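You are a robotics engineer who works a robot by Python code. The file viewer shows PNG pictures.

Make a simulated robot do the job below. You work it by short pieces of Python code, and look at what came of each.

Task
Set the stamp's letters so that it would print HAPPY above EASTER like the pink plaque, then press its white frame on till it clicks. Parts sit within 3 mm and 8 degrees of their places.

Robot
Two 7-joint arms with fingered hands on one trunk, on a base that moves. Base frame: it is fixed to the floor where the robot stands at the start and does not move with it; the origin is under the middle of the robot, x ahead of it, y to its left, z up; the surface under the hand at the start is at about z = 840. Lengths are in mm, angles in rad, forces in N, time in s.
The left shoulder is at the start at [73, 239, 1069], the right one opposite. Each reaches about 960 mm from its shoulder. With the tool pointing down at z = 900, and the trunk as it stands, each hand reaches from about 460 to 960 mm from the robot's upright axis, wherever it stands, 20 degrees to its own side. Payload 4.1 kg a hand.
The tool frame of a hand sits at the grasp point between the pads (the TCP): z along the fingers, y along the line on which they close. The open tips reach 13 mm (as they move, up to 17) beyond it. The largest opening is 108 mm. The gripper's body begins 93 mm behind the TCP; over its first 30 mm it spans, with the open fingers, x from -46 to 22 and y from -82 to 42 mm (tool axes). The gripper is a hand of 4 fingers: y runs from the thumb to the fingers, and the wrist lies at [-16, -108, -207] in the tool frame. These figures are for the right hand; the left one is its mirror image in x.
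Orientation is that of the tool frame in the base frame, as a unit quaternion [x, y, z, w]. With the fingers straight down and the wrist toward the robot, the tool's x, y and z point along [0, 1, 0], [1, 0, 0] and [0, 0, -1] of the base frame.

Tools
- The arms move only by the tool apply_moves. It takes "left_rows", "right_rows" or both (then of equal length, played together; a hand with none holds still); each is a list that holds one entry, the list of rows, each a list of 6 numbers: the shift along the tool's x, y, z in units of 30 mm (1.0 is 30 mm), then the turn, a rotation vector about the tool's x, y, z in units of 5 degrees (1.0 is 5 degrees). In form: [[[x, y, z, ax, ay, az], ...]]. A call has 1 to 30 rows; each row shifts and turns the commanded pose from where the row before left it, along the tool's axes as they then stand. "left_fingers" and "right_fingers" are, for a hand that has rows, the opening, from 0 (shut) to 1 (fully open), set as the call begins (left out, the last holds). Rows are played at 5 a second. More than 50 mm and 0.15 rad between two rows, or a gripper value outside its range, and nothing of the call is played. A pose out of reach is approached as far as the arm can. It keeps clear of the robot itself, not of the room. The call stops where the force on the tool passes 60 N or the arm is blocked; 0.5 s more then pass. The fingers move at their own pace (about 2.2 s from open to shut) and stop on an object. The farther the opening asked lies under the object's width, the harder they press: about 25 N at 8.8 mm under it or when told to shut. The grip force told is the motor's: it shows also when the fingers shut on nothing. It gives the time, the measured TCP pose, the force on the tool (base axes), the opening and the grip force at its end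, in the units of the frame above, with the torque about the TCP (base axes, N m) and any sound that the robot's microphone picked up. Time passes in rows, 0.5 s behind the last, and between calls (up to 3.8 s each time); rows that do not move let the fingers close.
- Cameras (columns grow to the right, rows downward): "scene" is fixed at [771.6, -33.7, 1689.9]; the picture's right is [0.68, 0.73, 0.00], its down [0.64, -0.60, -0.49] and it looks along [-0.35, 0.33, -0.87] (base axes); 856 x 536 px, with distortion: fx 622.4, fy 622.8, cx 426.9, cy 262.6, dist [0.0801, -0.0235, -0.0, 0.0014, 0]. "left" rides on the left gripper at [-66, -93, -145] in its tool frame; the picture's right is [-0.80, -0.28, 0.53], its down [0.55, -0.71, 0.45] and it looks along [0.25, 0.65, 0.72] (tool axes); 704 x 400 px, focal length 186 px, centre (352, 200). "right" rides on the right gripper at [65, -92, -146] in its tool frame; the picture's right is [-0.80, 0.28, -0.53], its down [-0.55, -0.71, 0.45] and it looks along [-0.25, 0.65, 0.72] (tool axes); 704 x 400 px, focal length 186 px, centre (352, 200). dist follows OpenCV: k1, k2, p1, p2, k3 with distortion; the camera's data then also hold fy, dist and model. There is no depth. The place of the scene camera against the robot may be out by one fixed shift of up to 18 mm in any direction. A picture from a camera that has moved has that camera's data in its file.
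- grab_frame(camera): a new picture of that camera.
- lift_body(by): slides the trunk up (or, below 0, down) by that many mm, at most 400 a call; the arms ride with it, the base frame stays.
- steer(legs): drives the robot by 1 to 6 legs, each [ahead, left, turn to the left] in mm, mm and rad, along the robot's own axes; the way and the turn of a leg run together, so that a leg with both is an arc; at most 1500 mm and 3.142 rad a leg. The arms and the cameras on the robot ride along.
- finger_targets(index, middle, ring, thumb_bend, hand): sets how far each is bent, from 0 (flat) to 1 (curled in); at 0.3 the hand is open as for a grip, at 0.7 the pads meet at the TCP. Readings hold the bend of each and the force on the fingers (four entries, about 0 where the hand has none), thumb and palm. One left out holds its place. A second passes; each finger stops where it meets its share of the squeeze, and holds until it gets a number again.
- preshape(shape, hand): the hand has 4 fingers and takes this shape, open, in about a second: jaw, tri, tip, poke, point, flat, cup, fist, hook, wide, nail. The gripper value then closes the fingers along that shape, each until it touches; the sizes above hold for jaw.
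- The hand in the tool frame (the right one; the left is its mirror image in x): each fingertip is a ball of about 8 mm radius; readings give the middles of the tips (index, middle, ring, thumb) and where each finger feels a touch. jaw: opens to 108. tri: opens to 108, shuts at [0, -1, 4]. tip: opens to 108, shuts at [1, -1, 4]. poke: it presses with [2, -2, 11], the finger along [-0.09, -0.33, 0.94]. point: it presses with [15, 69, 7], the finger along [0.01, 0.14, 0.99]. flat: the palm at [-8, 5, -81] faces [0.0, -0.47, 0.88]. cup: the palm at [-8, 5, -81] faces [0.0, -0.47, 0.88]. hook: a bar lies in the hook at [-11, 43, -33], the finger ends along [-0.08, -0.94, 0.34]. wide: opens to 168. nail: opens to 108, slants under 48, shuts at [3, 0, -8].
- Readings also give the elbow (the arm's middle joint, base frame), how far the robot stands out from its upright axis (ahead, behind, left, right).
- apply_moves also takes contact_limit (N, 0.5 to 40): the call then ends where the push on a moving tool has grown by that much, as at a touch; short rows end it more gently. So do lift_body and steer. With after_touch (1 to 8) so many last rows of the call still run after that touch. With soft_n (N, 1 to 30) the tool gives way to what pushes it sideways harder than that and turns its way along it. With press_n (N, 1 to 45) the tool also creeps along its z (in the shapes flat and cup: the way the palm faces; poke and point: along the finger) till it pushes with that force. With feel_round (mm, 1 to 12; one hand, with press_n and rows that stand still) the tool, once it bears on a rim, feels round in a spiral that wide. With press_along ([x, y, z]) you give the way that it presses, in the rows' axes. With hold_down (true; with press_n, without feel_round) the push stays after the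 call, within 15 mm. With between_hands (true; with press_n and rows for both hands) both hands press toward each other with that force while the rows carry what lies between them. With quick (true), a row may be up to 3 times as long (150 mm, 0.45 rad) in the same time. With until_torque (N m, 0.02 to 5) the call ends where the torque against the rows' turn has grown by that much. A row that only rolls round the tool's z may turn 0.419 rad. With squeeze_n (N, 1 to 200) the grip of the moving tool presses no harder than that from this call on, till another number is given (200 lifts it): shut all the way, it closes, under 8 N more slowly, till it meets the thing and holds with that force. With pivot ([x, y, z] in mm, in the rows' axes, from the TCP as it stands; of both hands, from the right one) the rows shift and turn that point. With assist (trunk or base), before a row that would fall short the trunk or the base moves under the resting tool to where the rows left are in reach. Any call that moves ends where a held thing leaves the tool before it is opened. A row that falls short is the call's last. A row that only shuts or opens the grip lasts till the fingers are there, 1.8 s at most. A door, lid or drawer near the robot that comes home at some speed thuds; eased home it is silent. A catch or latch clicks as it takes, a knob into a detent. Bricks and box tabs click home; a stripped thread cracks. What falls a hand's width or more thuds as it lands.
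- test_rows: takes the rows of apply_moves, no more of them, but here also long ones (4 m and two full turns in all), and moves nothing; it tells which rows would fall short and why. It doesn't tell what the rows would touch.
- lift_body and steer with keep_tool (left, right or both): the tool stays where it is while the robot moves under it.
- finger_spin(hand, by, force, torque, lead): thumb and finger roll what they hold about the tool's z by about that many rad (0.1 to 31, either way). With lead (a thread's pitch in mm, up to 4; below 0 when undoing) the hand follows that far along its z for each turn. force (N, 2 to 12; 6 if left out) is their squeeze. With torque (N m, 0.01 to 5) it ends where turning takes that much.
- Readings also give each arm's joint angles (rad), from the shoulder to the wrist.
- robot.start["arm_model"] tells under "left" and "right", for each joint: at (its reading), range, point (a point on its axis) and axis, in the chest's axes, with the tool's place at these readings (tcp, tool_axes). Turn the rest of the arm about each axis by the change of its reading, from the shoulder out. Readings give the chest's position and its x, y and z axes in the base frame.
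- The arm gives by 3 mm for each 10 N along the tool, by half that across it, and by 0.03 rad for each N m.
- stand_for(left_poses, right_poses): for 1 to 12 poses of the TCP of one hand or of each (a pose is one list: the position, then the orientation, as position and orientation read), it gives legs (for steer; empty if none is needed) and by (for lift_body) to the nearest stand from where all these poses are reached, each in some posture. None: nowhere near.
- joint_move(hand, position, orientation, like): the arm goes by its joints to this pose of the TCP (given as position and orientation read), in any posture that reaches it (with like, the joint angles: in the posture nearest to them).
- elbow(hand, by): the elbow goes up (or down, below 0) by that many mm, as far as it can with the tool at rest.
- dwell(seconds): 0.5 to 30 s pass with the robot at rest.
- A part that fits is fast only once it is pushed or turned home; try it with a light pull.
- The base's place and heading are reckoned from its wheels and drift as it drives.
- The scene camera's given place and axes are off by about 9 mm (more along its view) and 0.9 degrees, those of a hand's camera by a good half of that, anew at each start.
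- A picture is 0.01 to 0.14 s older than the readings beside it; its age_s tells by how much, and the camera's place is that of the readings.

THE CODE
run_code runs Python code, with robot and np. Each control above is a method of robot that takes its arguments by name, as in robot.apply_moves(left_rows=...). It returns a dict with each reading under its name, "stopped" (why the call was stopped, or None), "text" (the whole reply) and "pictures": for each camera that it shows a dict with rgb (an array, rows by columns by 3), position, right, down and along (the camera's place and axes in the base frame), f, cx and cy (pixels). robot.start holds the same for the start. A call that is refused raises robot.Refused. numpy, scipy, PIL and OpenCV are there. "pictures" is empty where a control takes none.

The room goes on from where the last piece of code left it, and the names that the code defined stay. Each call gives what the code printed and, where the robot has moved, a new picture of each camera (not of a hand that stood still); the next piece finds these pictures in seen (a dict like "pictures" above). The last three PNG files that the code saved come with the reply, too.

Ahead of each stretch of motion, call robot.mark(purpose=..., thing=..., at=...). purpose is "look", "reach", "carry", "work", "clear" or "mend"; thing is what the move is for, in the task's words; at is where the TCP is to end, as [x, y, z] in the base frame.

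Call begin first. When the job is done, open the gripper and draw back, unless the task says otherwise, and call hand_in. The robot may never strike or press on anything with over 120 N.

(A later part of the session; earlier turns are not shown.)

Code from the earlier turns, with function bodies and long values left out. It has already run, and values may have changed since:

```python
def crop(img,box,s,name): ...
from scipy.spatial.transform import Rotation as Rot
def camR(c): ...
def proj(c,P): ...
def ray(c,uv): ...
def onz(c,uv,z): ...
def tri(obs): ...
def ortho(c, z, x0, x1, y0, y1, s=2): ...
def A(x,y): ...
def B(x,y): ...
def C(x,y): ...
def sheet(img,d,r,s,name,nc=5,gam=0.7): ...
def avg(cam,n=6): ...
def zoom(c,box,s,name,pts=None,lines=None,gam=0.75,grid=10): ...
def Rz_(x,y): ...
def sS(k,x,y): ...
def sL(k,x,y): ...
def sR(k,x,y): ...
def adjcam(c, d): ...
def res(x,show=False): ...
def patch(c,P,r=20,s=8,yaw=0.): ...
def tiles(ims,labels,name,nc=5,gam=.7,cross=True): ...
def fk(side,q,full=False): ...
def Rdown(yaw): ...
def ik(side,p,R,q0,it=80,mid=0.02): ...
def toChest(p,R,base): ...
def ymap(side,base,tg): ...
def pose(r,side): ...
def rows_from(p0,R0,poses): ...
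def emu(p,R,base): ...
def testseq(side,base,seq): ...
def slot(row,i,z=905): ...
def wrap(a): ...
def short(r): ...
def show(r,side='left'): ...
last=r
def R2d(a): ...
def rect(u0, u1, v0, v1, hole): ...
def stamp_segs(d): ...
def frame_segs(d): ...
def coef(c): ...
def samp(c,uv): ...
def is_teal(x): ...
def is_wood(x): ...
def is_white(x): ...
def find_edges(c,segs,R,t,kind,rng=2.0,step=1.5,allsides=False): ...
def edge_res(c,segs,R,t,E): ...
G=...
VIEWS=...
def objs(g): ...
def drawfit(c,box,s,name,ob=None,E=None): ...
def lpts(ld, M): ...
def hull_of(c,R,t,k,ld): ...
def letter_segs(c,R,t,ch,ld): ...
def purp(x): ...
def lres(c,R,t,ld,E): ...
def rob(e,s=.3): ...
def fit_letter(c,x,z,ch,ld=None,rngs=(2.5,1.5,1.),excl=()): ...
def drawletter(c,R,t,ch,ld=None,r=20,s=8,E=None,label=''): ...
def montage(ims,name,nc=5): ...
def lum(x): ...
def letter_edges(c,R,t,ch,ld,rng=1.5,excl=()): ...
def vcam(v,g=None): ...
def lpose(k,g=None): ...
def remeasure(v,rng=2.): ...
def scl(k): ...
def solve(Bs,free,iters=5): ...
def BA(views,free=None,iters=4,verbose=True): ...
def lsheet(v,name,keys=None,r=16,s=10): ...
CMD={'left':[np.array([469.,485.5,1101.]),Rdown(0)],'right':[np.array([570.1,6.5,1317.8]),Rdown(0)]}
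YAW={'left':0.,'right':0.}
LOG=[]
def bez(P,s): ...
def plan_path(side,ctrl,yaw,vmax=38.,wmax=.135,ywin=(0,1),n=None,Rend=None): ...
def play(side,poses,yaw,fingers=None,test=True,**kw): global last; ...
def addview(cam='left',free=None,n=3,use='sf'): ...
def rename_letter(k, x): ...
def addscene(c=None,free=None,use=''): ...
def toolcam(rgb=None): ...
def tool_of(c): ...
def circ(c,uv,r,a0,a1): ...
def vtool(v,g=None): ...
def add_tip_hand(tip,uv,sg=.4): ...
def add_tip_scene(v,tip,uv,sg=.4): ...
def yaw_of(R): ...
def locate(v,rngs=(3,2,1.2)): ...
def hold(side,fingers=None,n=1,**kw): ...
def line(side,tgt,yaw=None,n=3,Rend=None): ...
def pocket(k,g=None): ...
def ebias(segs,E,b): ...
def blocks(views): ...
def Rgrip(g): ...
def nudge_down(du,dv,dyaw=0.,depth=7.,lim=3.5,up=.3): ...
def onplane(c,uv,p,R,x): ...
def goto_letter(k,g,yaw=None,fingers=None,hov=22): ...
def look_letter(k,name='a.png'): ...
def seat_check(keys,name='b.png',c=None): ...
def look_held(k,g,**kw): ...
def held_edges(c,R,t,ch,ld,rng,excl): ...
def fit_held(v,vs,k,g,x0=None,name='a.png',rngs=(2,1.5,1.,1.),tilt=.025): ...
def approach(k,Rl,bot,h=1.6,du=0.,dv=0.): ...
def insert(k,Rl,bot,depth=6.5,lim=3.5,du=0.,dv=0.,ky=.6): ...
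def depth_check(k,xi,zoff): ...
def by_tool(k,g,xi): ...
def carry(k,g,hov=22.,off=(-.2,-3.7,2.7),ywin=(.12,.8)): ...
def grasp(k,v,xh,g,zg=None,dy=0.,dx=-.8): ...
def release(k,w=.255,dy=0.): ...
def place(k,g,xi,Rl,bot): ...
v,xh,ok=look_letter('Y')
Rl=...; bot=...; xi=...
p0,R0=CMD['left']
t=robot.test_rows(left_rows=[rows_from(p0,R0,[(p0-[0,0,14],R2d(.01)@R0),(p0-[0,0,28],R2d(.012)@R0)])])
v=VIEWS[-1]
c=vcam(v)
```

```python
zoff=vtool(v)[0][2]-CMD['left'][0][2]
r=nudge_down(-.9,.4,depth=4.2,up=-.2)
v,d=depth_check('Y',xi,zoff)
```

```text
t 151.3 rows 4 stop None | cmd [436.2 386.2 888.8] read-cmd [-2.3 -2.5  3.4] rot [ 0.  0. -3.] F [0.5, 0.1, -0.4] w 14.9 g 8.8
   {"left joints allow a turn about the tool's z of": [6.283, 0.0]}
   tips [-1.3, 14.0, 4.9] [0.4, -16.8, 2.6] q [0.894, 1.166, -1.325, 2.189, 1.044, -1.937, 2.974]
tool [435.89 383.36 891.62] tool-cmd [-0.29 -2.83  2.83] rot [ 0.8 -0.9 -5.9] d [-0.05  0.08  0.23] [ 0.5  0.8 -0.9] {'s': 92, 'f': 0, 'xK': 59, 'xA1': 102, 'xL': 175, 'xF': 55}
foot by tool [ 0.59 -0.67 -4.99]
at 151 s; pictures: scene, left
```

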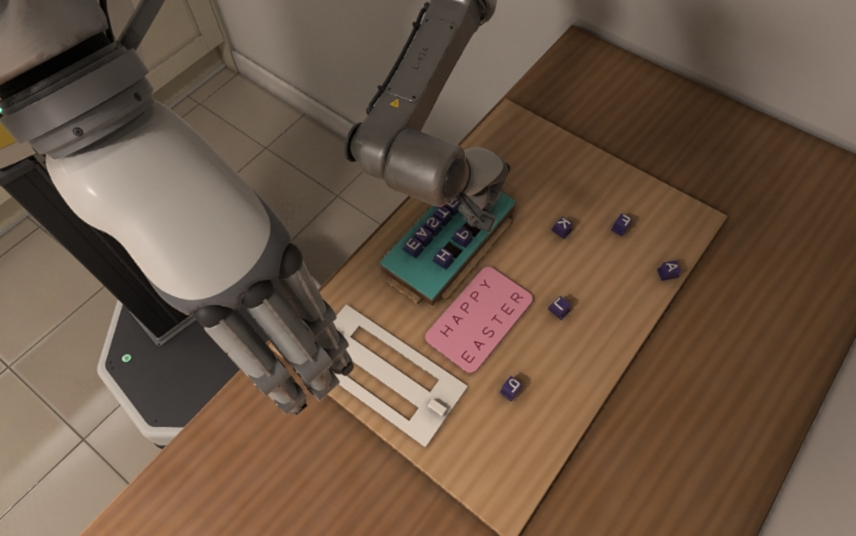

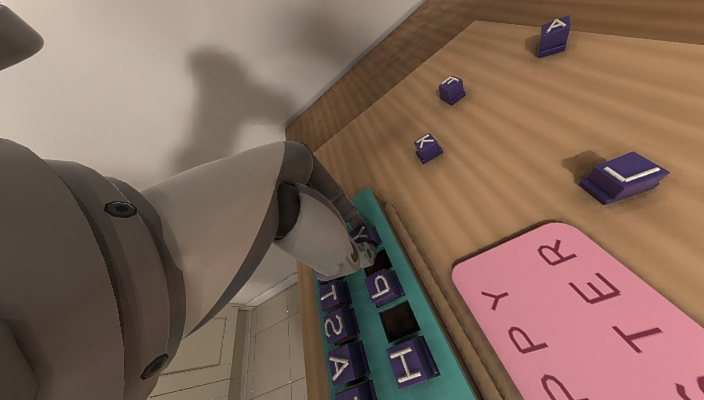

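```python
r=release('Y',w=.255,dy=-.5)
OFF=np.array([-.5,-2.,1.5])
r=goto_letter('A1',0)
v,xh,ok=look_letter('A1'); print(ok)
seat_check(['H','P2','Y','T','E1','R'])
```

```text
t 153.0 rows 2 stop None | cmd [436.3 385.7 889.8] read-cmd [-1.9 -2.3  3.1] rot [ 0.  0. -3.] F [-0.6, -0.1, -0.2] w 27.8 g 0.0
   {"left joints allow a turn about the tool's z of": [6.283, 0.0]}
   tips [-0.2, 21.7, 3.7] [1.6, -21.7, 3.7] q [0.895, 1.166, -1.323, 2.189, 1.045, -1.937, 2.972]
t 155.9 rows 12 stop None | cmd [690.6 525.4 891.8] read-cmd [-2.5 -0.3  1.5] rot [-3.  5.  1.] F [-0.6, 0.4, 0.2] w 27.6 g 0.0
   {"left joints allow a turn about the tool's z of": [1.047, -0.873]}
   tips [0.6, 20.8, 5.2] [1.6, -21.7, 3.7] q [1.045, 1.044, -1.405, 1.281, 0.822, -1.155, 1.761]
tool [690.49 523.47 893.18] tool-cmd [-0.09 -1.92  1.38] rot [-2.2  3.  -0.2] d [-0.63 -0.03 -0.23] [-0.2 -0.4 -0.6] {'s': 0, 'f': 0, 'xA1': 56, 'xF': 72}
A1 shift [ 0.04 -0.15 -0.01] 58 0.14 in tool [ 0.16 -0.33 19.88]
True
 seat H [0.01 0.05 0.89] [-0.1  0.1 -0.6] 34
 seat P2 [0.38 0.27 0.51] [ 0.1  0.1 -1.2] 30
 seat Y [ 0.22  0.09 -0.88] [ 0.  -0.1 -0.4] 31
 seat T [0.37 0.29 0.35] [ 0.2 -0.2 -0.4] 27
 seat E1 [0.41 0.29 0.05] [0.1 0.1 0.1] 20
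 seat R [ 0.25  0.17 -0.06] [ 0.1 -0.   0.2] 23
at 156 s; pictures: scene, left, a.png, b.png
```

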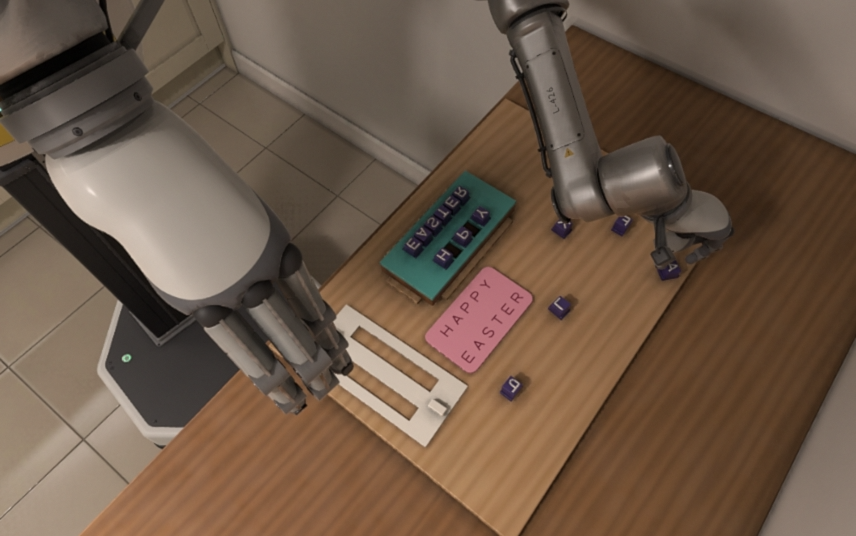

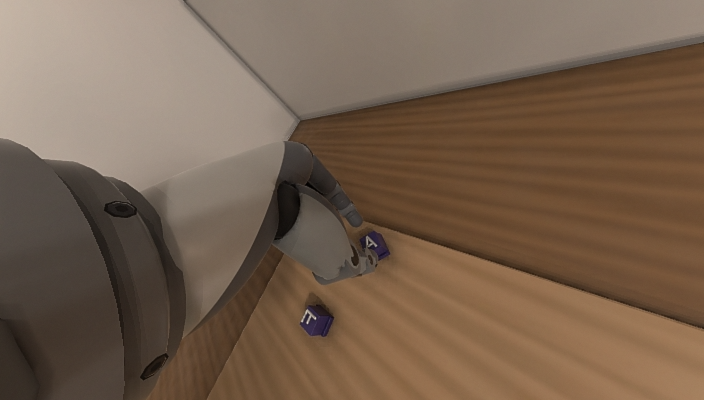

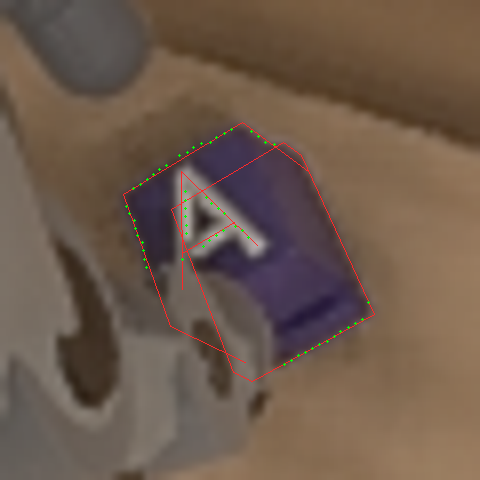

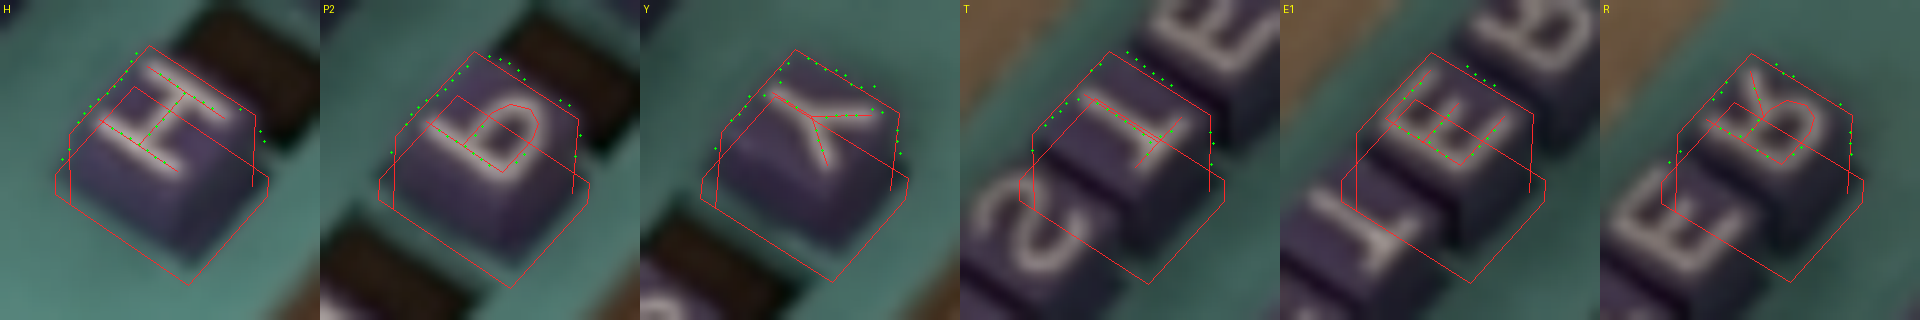

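```python
if grasp('A1',v,xh,0,dx=-.2):
    r=carry('A1',0,hov=23,off=(-.8,-2.8,2.2)); xi,Rl,bot=look_held('A1',0)
```

```text
t 157.9 rows 3 stop None | cmd [690.  525.3 869.9] read-cmd [-3.  -0.5  3.8] rot [-1.  4.  4.] F [-0.1, 0.6, -0.4] w 27.6 g 0.1
   {"left joints allow a turn about the tool's z of": [1.047, -0.873]}
   tips [0.6, 20.8, 5.2] [1.6, -21.7, 3.7] q [1.018, 1.018, -1.407, 1.25, 0.799, -1.129, 1.773]
t 159.2 rows 1 stop None | cmd [690.  525.3 869.9] read-cmd [-3.  -0.5  3.7] rot [-1.  2.  6.] F [0.8, 0.3, -0.9] w 16.5 g 8.3
   {"left joints allow a turn about the tool's z of": [1.047, -0.873]}
   tips [-0.8, 14.7, 4.0] [0.0, -16.0, 3.0] q [1.018, 1.018, -1.407, 1.25, 0.799, -1.129, 1.773]
[7.0, 0.0, 0.0, 0.0, 6.9, 0.0]
t 163.1 rows 14 stop None | cmd [448.3 315.3 916.8] read-cmd [-2.8 -1.6  3.9] rot [-2.  7.  6.] F [0.2, -0.2, 0.2] w 16.1 g 7.6
   {"left joints allow a turn about the tool's z of": [1.047, -1.396]}
   tips [-0.8, 14.7, 4.0] [0.0, -16.0, 3.0] q [0.869, 1.421, -1.515, 2.398, 0.307, -1.145, 1.759]
tool [446.73 313.03 920.3 ] tool-cmd [-1.59 -2.3   3.52] rot [-3.   7.1  5.5] d [-0.13 -1.3  -0.11] [ 0.3 -1.1  1.5] {'s': 259, 'f': 301, 'xP1': 21, 'xL': 25}
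in tool [-1.45 -0.14 -2.13] [0.9 0.4 0.4] +- [0.2  0.23 0.35] [1.  0.6 0.8] [70, 51]
foot - pocket (u,v,z) [-0.31 -0.44 23.53] rot [ 0.3  1.3 -0. ]
at 163 s; pictures: scene, left, a.png
```

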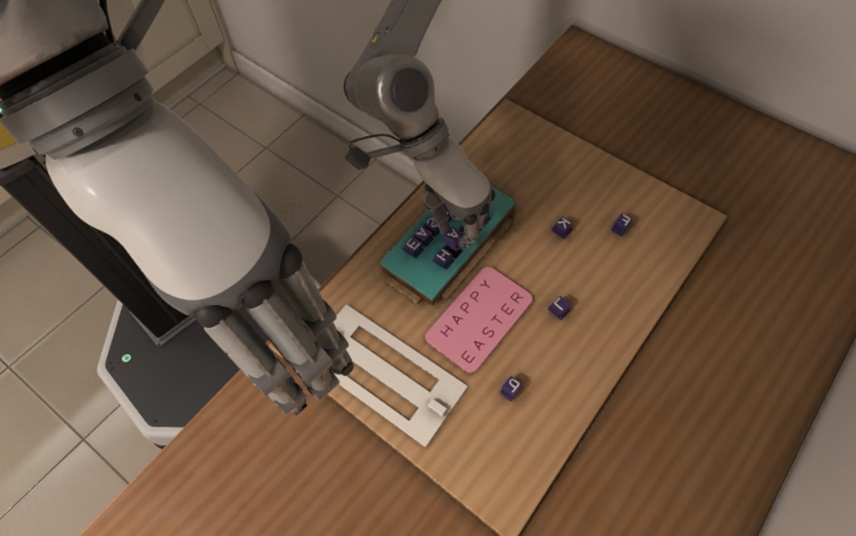

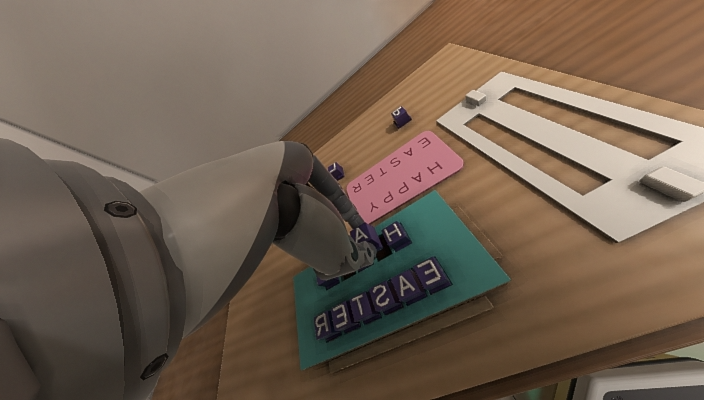

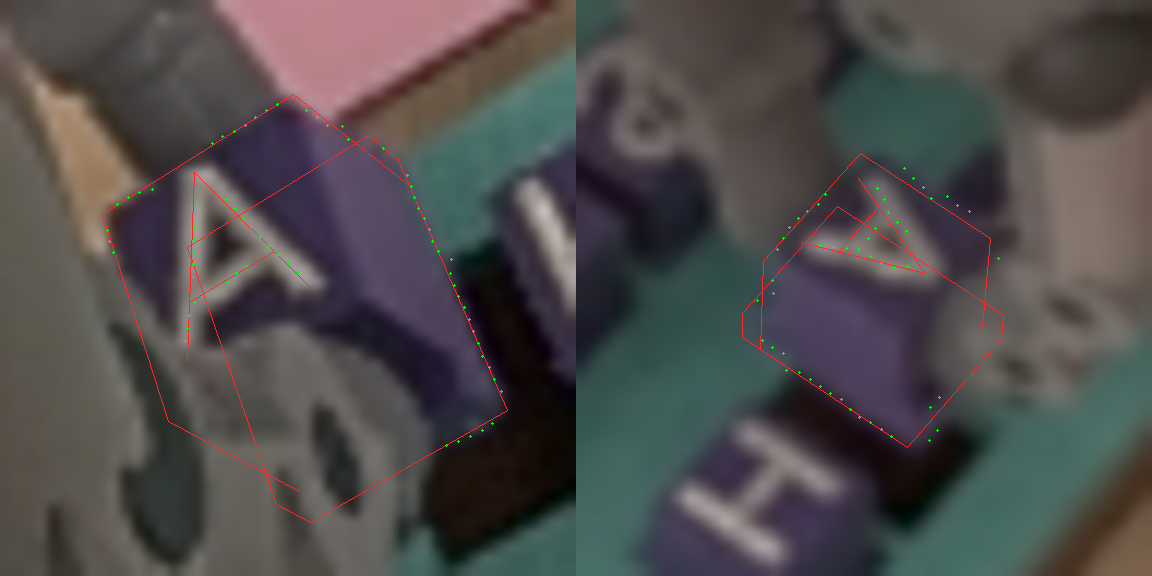

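```python
d=place('A1',0,xi,Rl,bot)
```

```text
t 164.1 rows 3 stop None | cmd [448.6 315.8 895.2] read-cmd [-1.5 -1.3  4.7] rot [-2.  7.  5.] F [-0.7, 0.5, 1.9] w 16.1 g 8.3
   {"left joints allow a turn about the tool's z of": [1.222, -1.396]}
   tips [-0.8, 14.7, 4.0] [0.0, -16.0, 3.0] q [0.831, 1.386, -1.518, 2.353, 0.258, -1.129, 1.77]
tool [448.68 313.06 898.86] tool-cmd [ 0.11 -2.74  3.61] rot [-2.2  5.4  5.1] d [-0.6  -0.54 -0.72] [1.2 0.5 1.2] {'s': 249, 'f': 302, 'xP1': 23, 'xL': 22}
by tool: foot - pocket [ 1.65 -0.67  2.08] rot [ 0.3  1.2 -0. ]
in tool [-1.24 -0.01 -2.15] [ 0.2  1.2 -0.1] +- [0.23 0.3  0.44] [1. 1. 1.] [49, 39]
foot - pocket (u,v,z) [ 2.04 -0.14  2.1 ] rot [1.2 0.5 0.4]
t 165.3 rows 6 stop stopped in row 3 (left hand): the force on the tool changed by as much as was asked; the commanded pose now lies on the row's line, as far along as the tool got | cmd [446.7 315.9 887.8] read-cmd [-0.7 -2.1 11.7] rot [-0.  3.  3.] F [0.6, -0.4, 3.0] w 16.1 g 7.9
   {"left joints allow a turn about the tool's z of": [1.222, -1.396], 'stopped in row 3 (left hand)': "the force on the tool changed by as much as was asked; the commanded pose now lies on the row's line, as far along as the tool got"}
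   tips [-0.8, 14.7, 4.0] [0.0, -16.0, 3.0] q [0.822, 1.388, -1.517, 2.354, 0.25, -1.129, 1.773]
tool [447.57 313.15 898.24] tool-cmd [ 0.88 -2.78 -1.26] rot [-3.1  2.2  4.2] d [ 0.58 -0.51 -0.06] [-1.6 -0.8  0.3] {'s': 251, 'f': 302, 'xP1': 21, 'xL': 23}
foot by tool [ 0.82 -0.18  1.48]
at 165 s; pictures: scene, left, b.png, a.png
```

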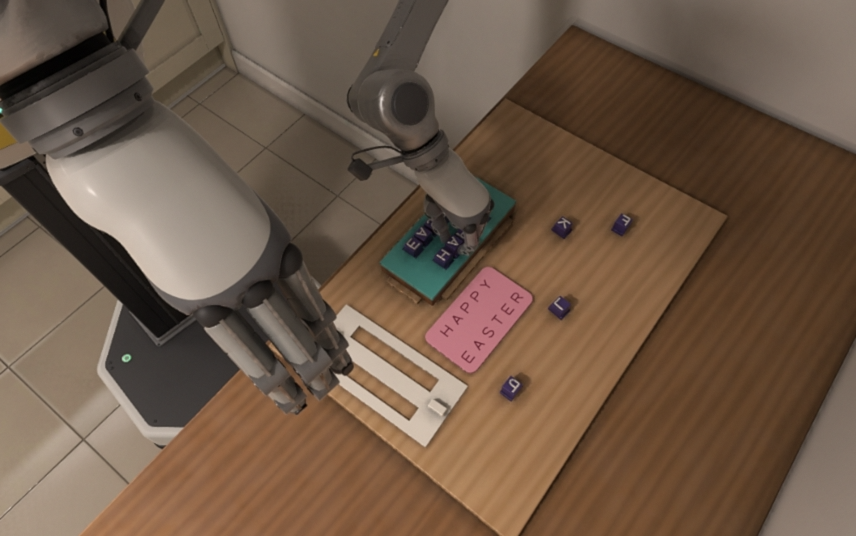

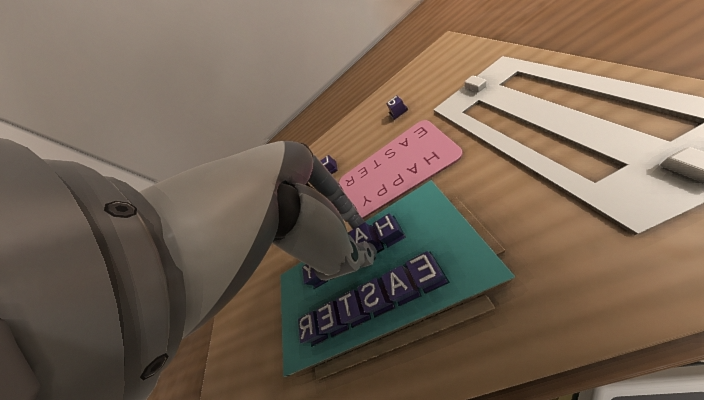

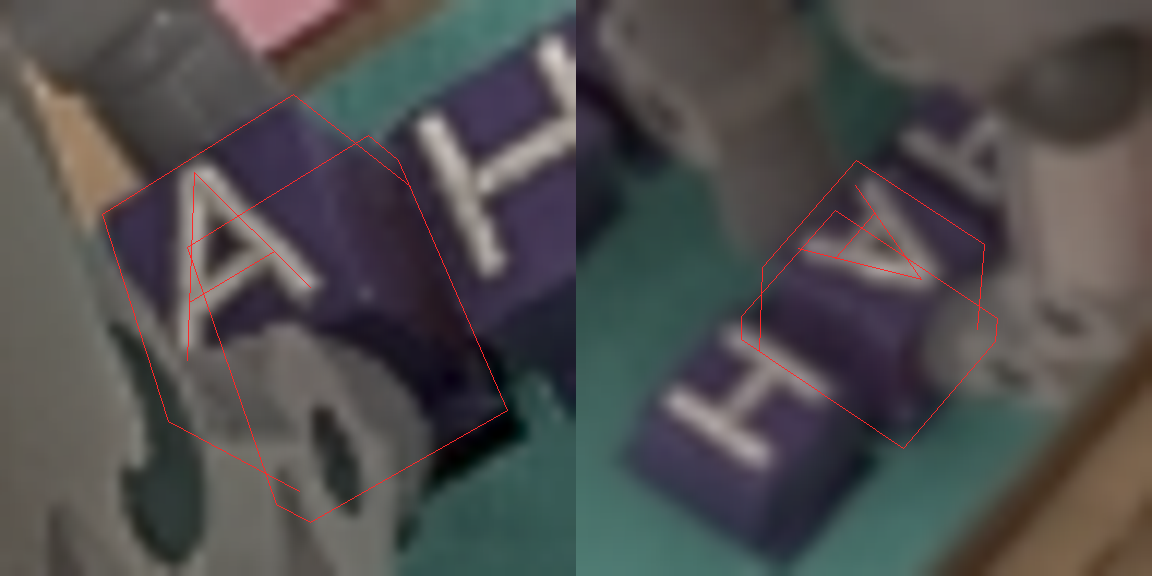

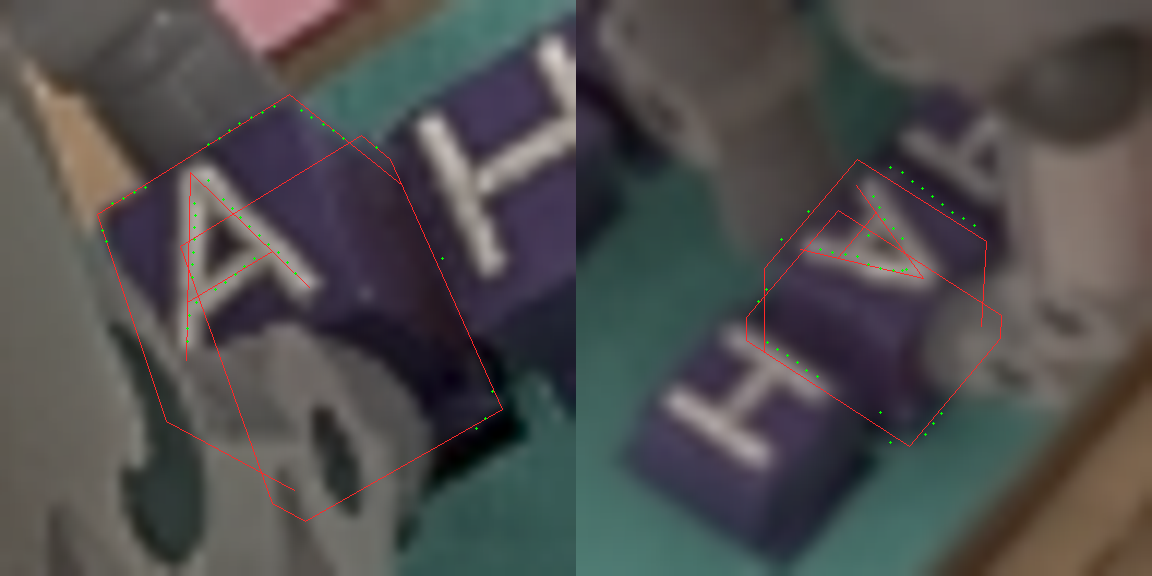

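```python
print(last['text'])
for l in LOG[-3:]: print(l['r']['left_finger forces'],l['r']['left_wrist_torque'],l['r']['left_ft_force'],l['r']['left_elbow'],l['r']['left_fingertips'])
v=VIEWS[-1]; c=vcam(v); S4=avg('scene',4)
zoom(c,(290,190,410,320),8,'a.png',gam=.55); zoom(S4,(400,180,510,280),10,'b.png',gam=.55)
```

```text
t: 165.3
left_position: [446.0, 313.8, 899.5]
left_orientation: [0.653, 0.758, -0.001, -0.001]
left_ft_force: [0.6, -0.4, 3.0]
left_wrist_torque: [-0.03, -0.04, 0.0]
left_gripper_width: 16.1
left_grip_force: 7.9
left_shape: tip
left_bend: [0.64, 1.0, 1.0, 0.64]
left_finger forces: [7.7, 0.0, 0.1, 0.1, 7.5, 0.1]
left_fingertips: [[-0.8, 14.7, 4.0], [8.3, -3.0, -62.9], [27.2, -5.1, -71.2], [0.0, -16.0, 3.0]]
left_touch: [[-1.2, 10.4, 4.2], -, -, [0.2, -10.3, 2.9]]
left_joint angles: [0.822, 1.388, -1.517, 2.354, 0.25, -1.129, 1.773]
left_elbow: [176.4, 588.0, 1234.7]
right_position: [568.0, 6.1, 1318.1]
right_orientation: [0.707, 0.707, -0.002, 0.0]
right_ft_force: [0.5, 0.2, 0.3]
right_wrist_torque: [0.03, -0.03, -0.02]
right_gripper_width: 107.7
right_grip_force: 0.1
right_shape: jaw
right_bend: [0.3, 0.3, 0.3, 0.3]
right_finger forces: [0.0, 0.1, 0.0, 0.0, 0.0, 0.0]
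right_fingertips: [[8.7, 61.6, 4.1], [-9.9, 61.7, 3.4], [-27.5, 62.1, 1.3], [-6.8, -61.2, 1.9]]
right_joint angles: [1.808, 0.693, -0.983, 1.45, -1.885, 1.714, -2.061]
right_elbow: [380.7, -317.3, 1423.4]
left joints allow a turn about the tool's z of: [1.222, -1.396]
trunk travel left (down, up): [-771.0, 169.0]
robot x, y, heading: [-62.0, 1.4, 0.003]
stands out: [712.0, 289.0, 666.0, 393.0]
chest position: [-57.1, 2.2, 1263.3]
chest axes: [[1.0, -0.0002, -0.0037], [0.0002, 1.0, -0.0013], [0.0037, 0.0013, 1.0]]
stopped in row 3 (left hand): the force on the tool changed by as much as was asked; the commanded pose now lies on the row's line, as far along as the tool got
[6.9, 0.0, 0.1, 0.1, 6.9, 0.0] [-0.01, 0.02, 0.01] [0.2, -0.2, 0.2] [176.5, 588.6, 1249.9] [[-0.8, 14.7, 4.0], [8.3, -3.0, -62.9], [27.2, -5.1, -71.2], [0.0, -16.0, 3.0]]
[7.3, 0.0, 0.1, 0.0, 7.3, 0.1] [0.01, -0.03, 0.0] [-0.7, 0.5, 1.9] [180.1, 588.7, 1235.4] [[-0.8, 14.7, 4.0], [8.3, -3.0, -62.9], [27.2, -5.1, -71.2], [0.0, -16.0, 3.0]]
[7.7, 0.0, 0.1, 0.1, 7.5, 0.1] [-0.03, -0.04, 0.0] [0.6, -0.4, 3.0] [176.4, 588.0, 1234.7] [[-0.8, 14.7, 4.0], [8.3, -3.0, -62.9], [27.2, -5.1, -71.2], [0.0, -16.0, 3.0]]
at 165 s; pictures: a.png, b.png
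```

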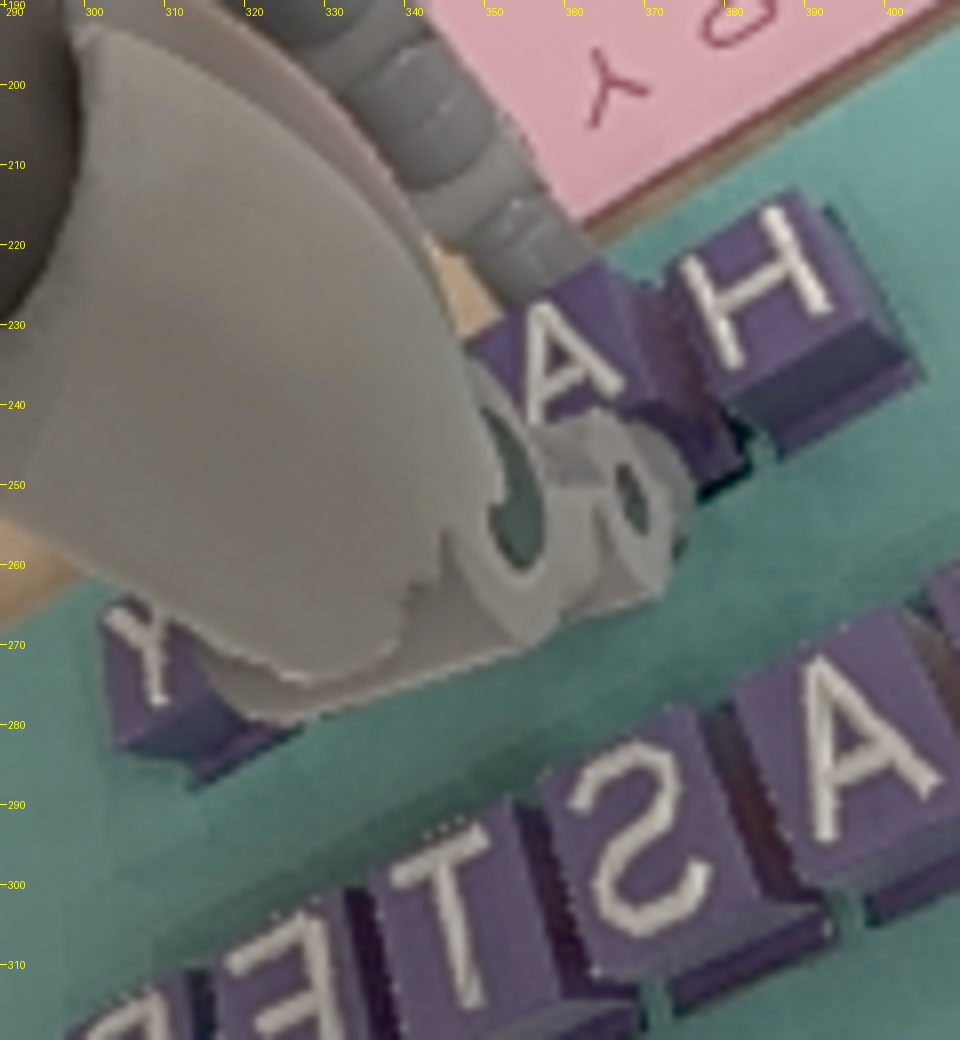

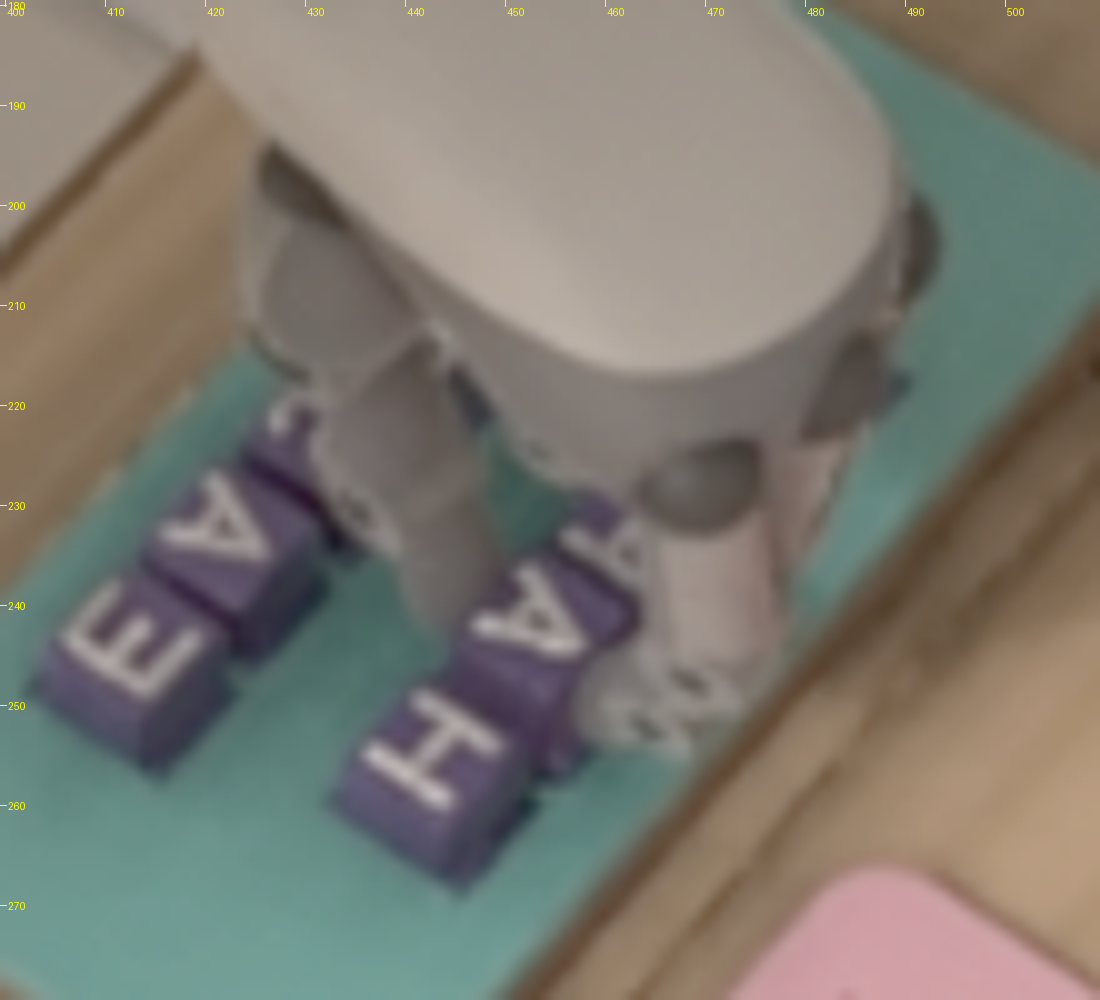

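```python
r=robot.dwell(seconds=1.5); last=r; print(r['left_ft_force'],r['left_wrist_torque'],r['left_finger forces'],r.get('left_touch'),r['left_position'])
v=addview(n=6); p,R=locate(v); vs=addscene(avg('scene',6),use='')
xi3,Rl3,bot3=fit_held(v,vs,'A1',0,x0=xi,rngs=(1.5,1,1),tilt=.08)
c=vcam(v)
montage([zoom(c,(345,215,405,265),14,None,gam=.5,grid=0),drawfit(c,(345,215,405,265),14,None)],'b.png',2)
seat_check(['H','P2','S','A2'],name='c.png',c=vcam(vs))
```

```text
[0.8, -0.4, -0.1] [0.0, -0.02, 0.0] [7.1, 0.1, 0.0, 0.0, 7.0, 0.1] [[-1.8, 10.3, 4.2], None, None, [0.0, -9.8, 3.5]] [444.0, 315.3, 900.0]
tool [446.54 313.28 898.19] tool-cmd [-0.15 -2.65  3.55] rot [-3.4  3.8  3.9] d [ 0.52 -1.11 -0.06] [-1.  -0.8 -0.7] {'s': 250, 'f': 305, 'xP1': 24, 'xL': 24}
in tool [-1.53 -0.23 -2.43] [-2.   4.8  1.1] +- [0.22 0.33 0.47] [1.7 1.1 1.1] [50, 39]
foot - pocket (u,v,z) [0.57 1.36 1.79] rot [ 4.6 -1.7 -0.9]
 seat H [-0.07 -0.01  0.83] [-0.1  0.1 -0.6] 30
 seat P2 [0.07 0.11 1.13] [ 0.  -0.   0.1] 6
 seat S [ 0.1   0.01 -1.4 ] [-0.   0.   0.2] 9
 seat A2 [0.09 0.1  0.61] [ 0.2 -0.2  1.2] 28
at 167 s; pictures: scene, a.png, b.png, c.png
```

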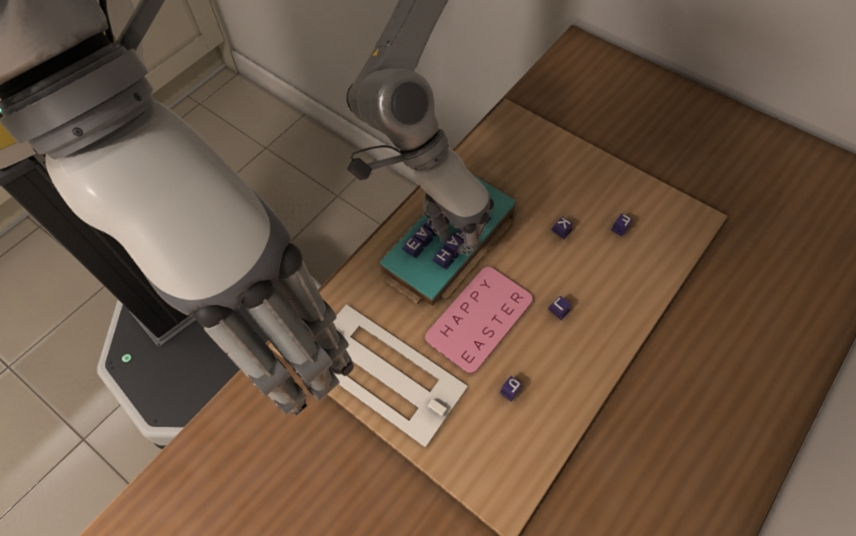

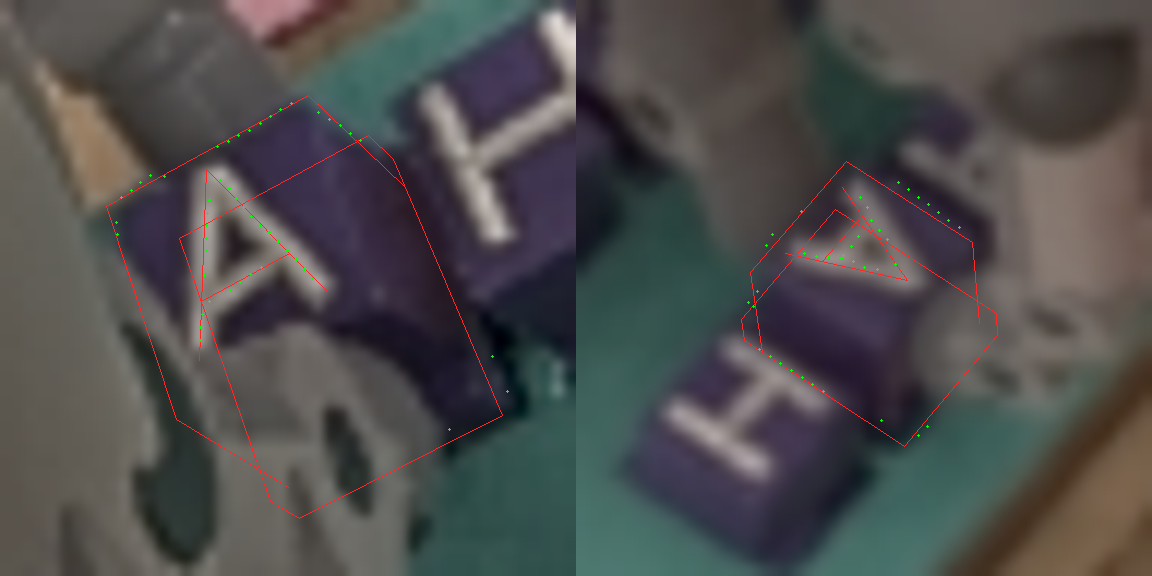

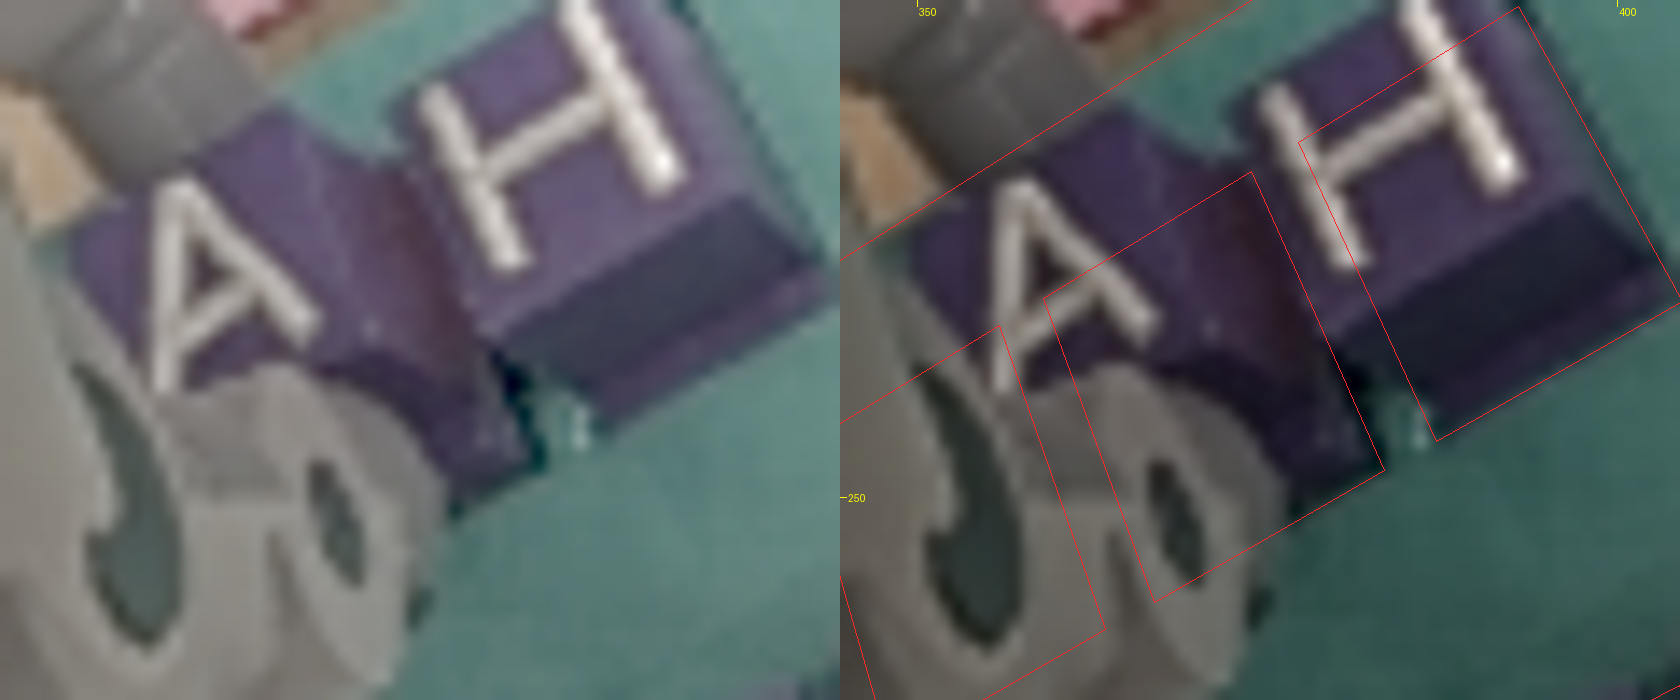

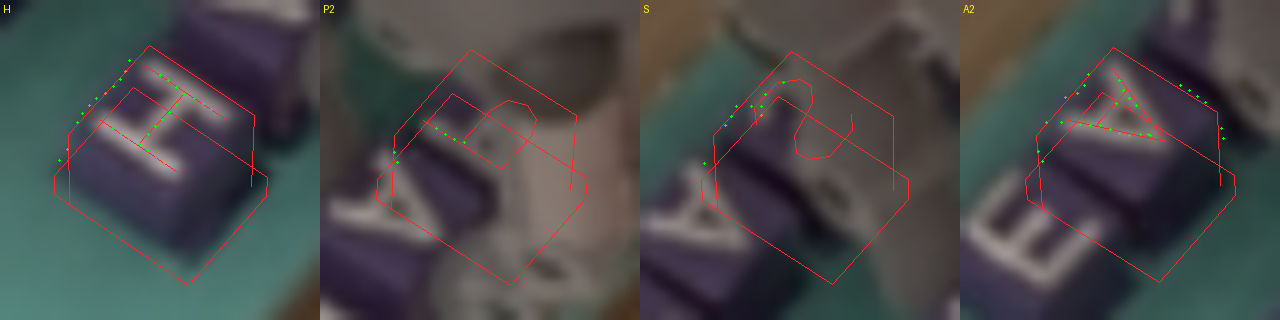

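```python
hv=[w for w in VIEWS if w['k']=='L' and 'cmd' in w]
pk=pocket('A1'); ims=[]
for w in hv:
    p_,R_=vtool(w); w['p']=p_; w['yaw']=np.degrees(yaw_of(R_))
sel=[w for w in hv if abs(w['yaw']-98)<3][-4:][::3]+[w for w in hv if abs(w['yaw']-8)<3 and w['p'][1]>385][:1]+[w for w in hv if abs(w['yaw']+123)<3][:1]
for w in sel:
    c=vcam(w); u,vv=proj(c,pk).round().astype(int); print(w['id'],w['p'],u,vv)
    Rs=R2d(G['sp'][3]); box=[proj(c,pk+Rs@[a*13.05,b*9.8,0]) for a,b in[(-1,-1),(1,-1),(1,1),(-1,1),(-1,-1)]]
    ims.append(zoom(c,(u-36,vv-36,u+36,vv+36),10,None,gam=.5,grid=0,pts=box))
montage(ims,'a.png',2)
```

```text
d58 [435.106 383.701 917.856] 411 320
d63 [435.886 383.363 891.616] 398 321
d46 [388.477 388.539 916.495] 423 177
d39 [350.626 257.764 893.911] 356 386
at 167 s; pictures: a.png
```

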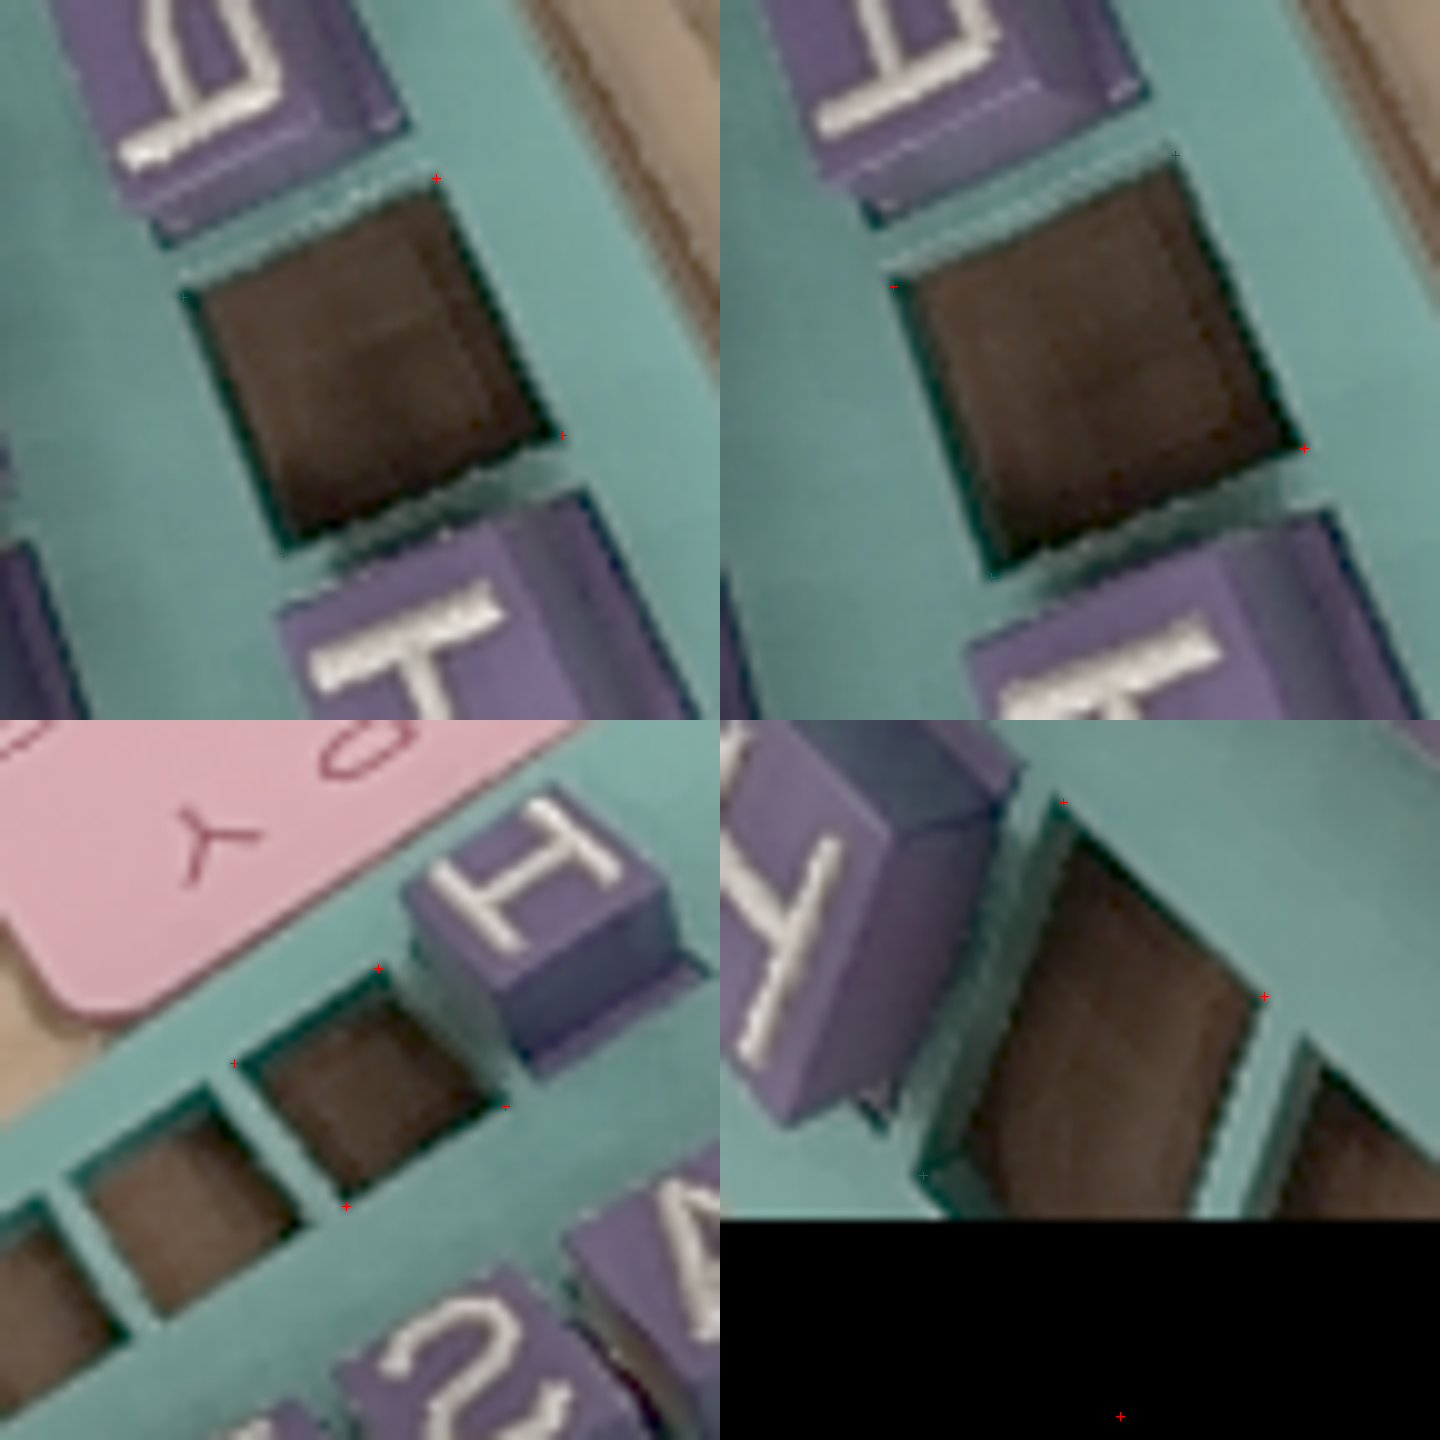

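```python
robot.mark(purpose='mend',thing='letter A',at=[float(a) for a in pocket('A1')+[0,0,14.]])
Rs=R2d(G['sp'][3]); rv=Rot.from_matrix(Rs.T@Rl3).as_rotvec(); dR=Rs@Rot.from_rotvec(-rv*[.85,.4,.5]).as_matrix()@Rs.T
p,R=vtool(v); goal=pocket('A1')+[0,0,1.9]
pn=goal+dR@(p-bot3); p0,R0=CMD['left']
r=play('left',[(p0+(pn-p)*.5,Rot.from_rotvec(Rot.from_matrix(dR).as_rotvec()*.5).as_matrix()@R0),(p0+pn-p,dR@R0)],YAW['left'],contact_limit=4)
v,Rl,bot=by_tool('A1',0,xi3)
xi4,Rl4,bot4=fit_held(VIEWS[-2],VIEWS[-1],'A1',0,x0=xi3,rngs=(1.2,1,1),tilt=.08)
```

```text
t 167.9 rows 2 stop None | cmd [446.4 315.8 894.7] read-cmd [-2.6 -0.3  4.7] rot [4. 2. 4.] F [1.0, -0.3, -0.1] w 16.1 g 7.8
   {"left joints allow a turn about the tool's z of": [6.283, -1.396]}
   tips [-0.8, 14.7, 4.0] [0.0, -16.0, 3.0] q [0.794, 1.415, -1.497, 2.349, 0.244, -1.051, 1.801]
tool [445.89 313.25 897.8 ] tool-cmd [-0.46 -2.55  3.09] rot [3.4 1.7 4.3] d [ 0.15 -0.43 -1.46] [ 0.3 -1.5  0.7] {'s': 249, 'f': 304, 'xP1': 19, 'xL': 22}
by tool: foot - pocket [-0.23  0.27  1.43] rot [ 1.1 -1.2 -0.4]
in tool [-1.52 -0.18 -2.28] [-1.1  3.2  0.3] +- [0.22 0.3  0.43] [1.7 0.9 1. ] [51, 35]
foot - pocket (u,v,z) [-0.52 -0.31  1.28] rot [-0.5 -0.3  0.4]
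at 168 s; pictures: scene, left, b.png, a.png
```

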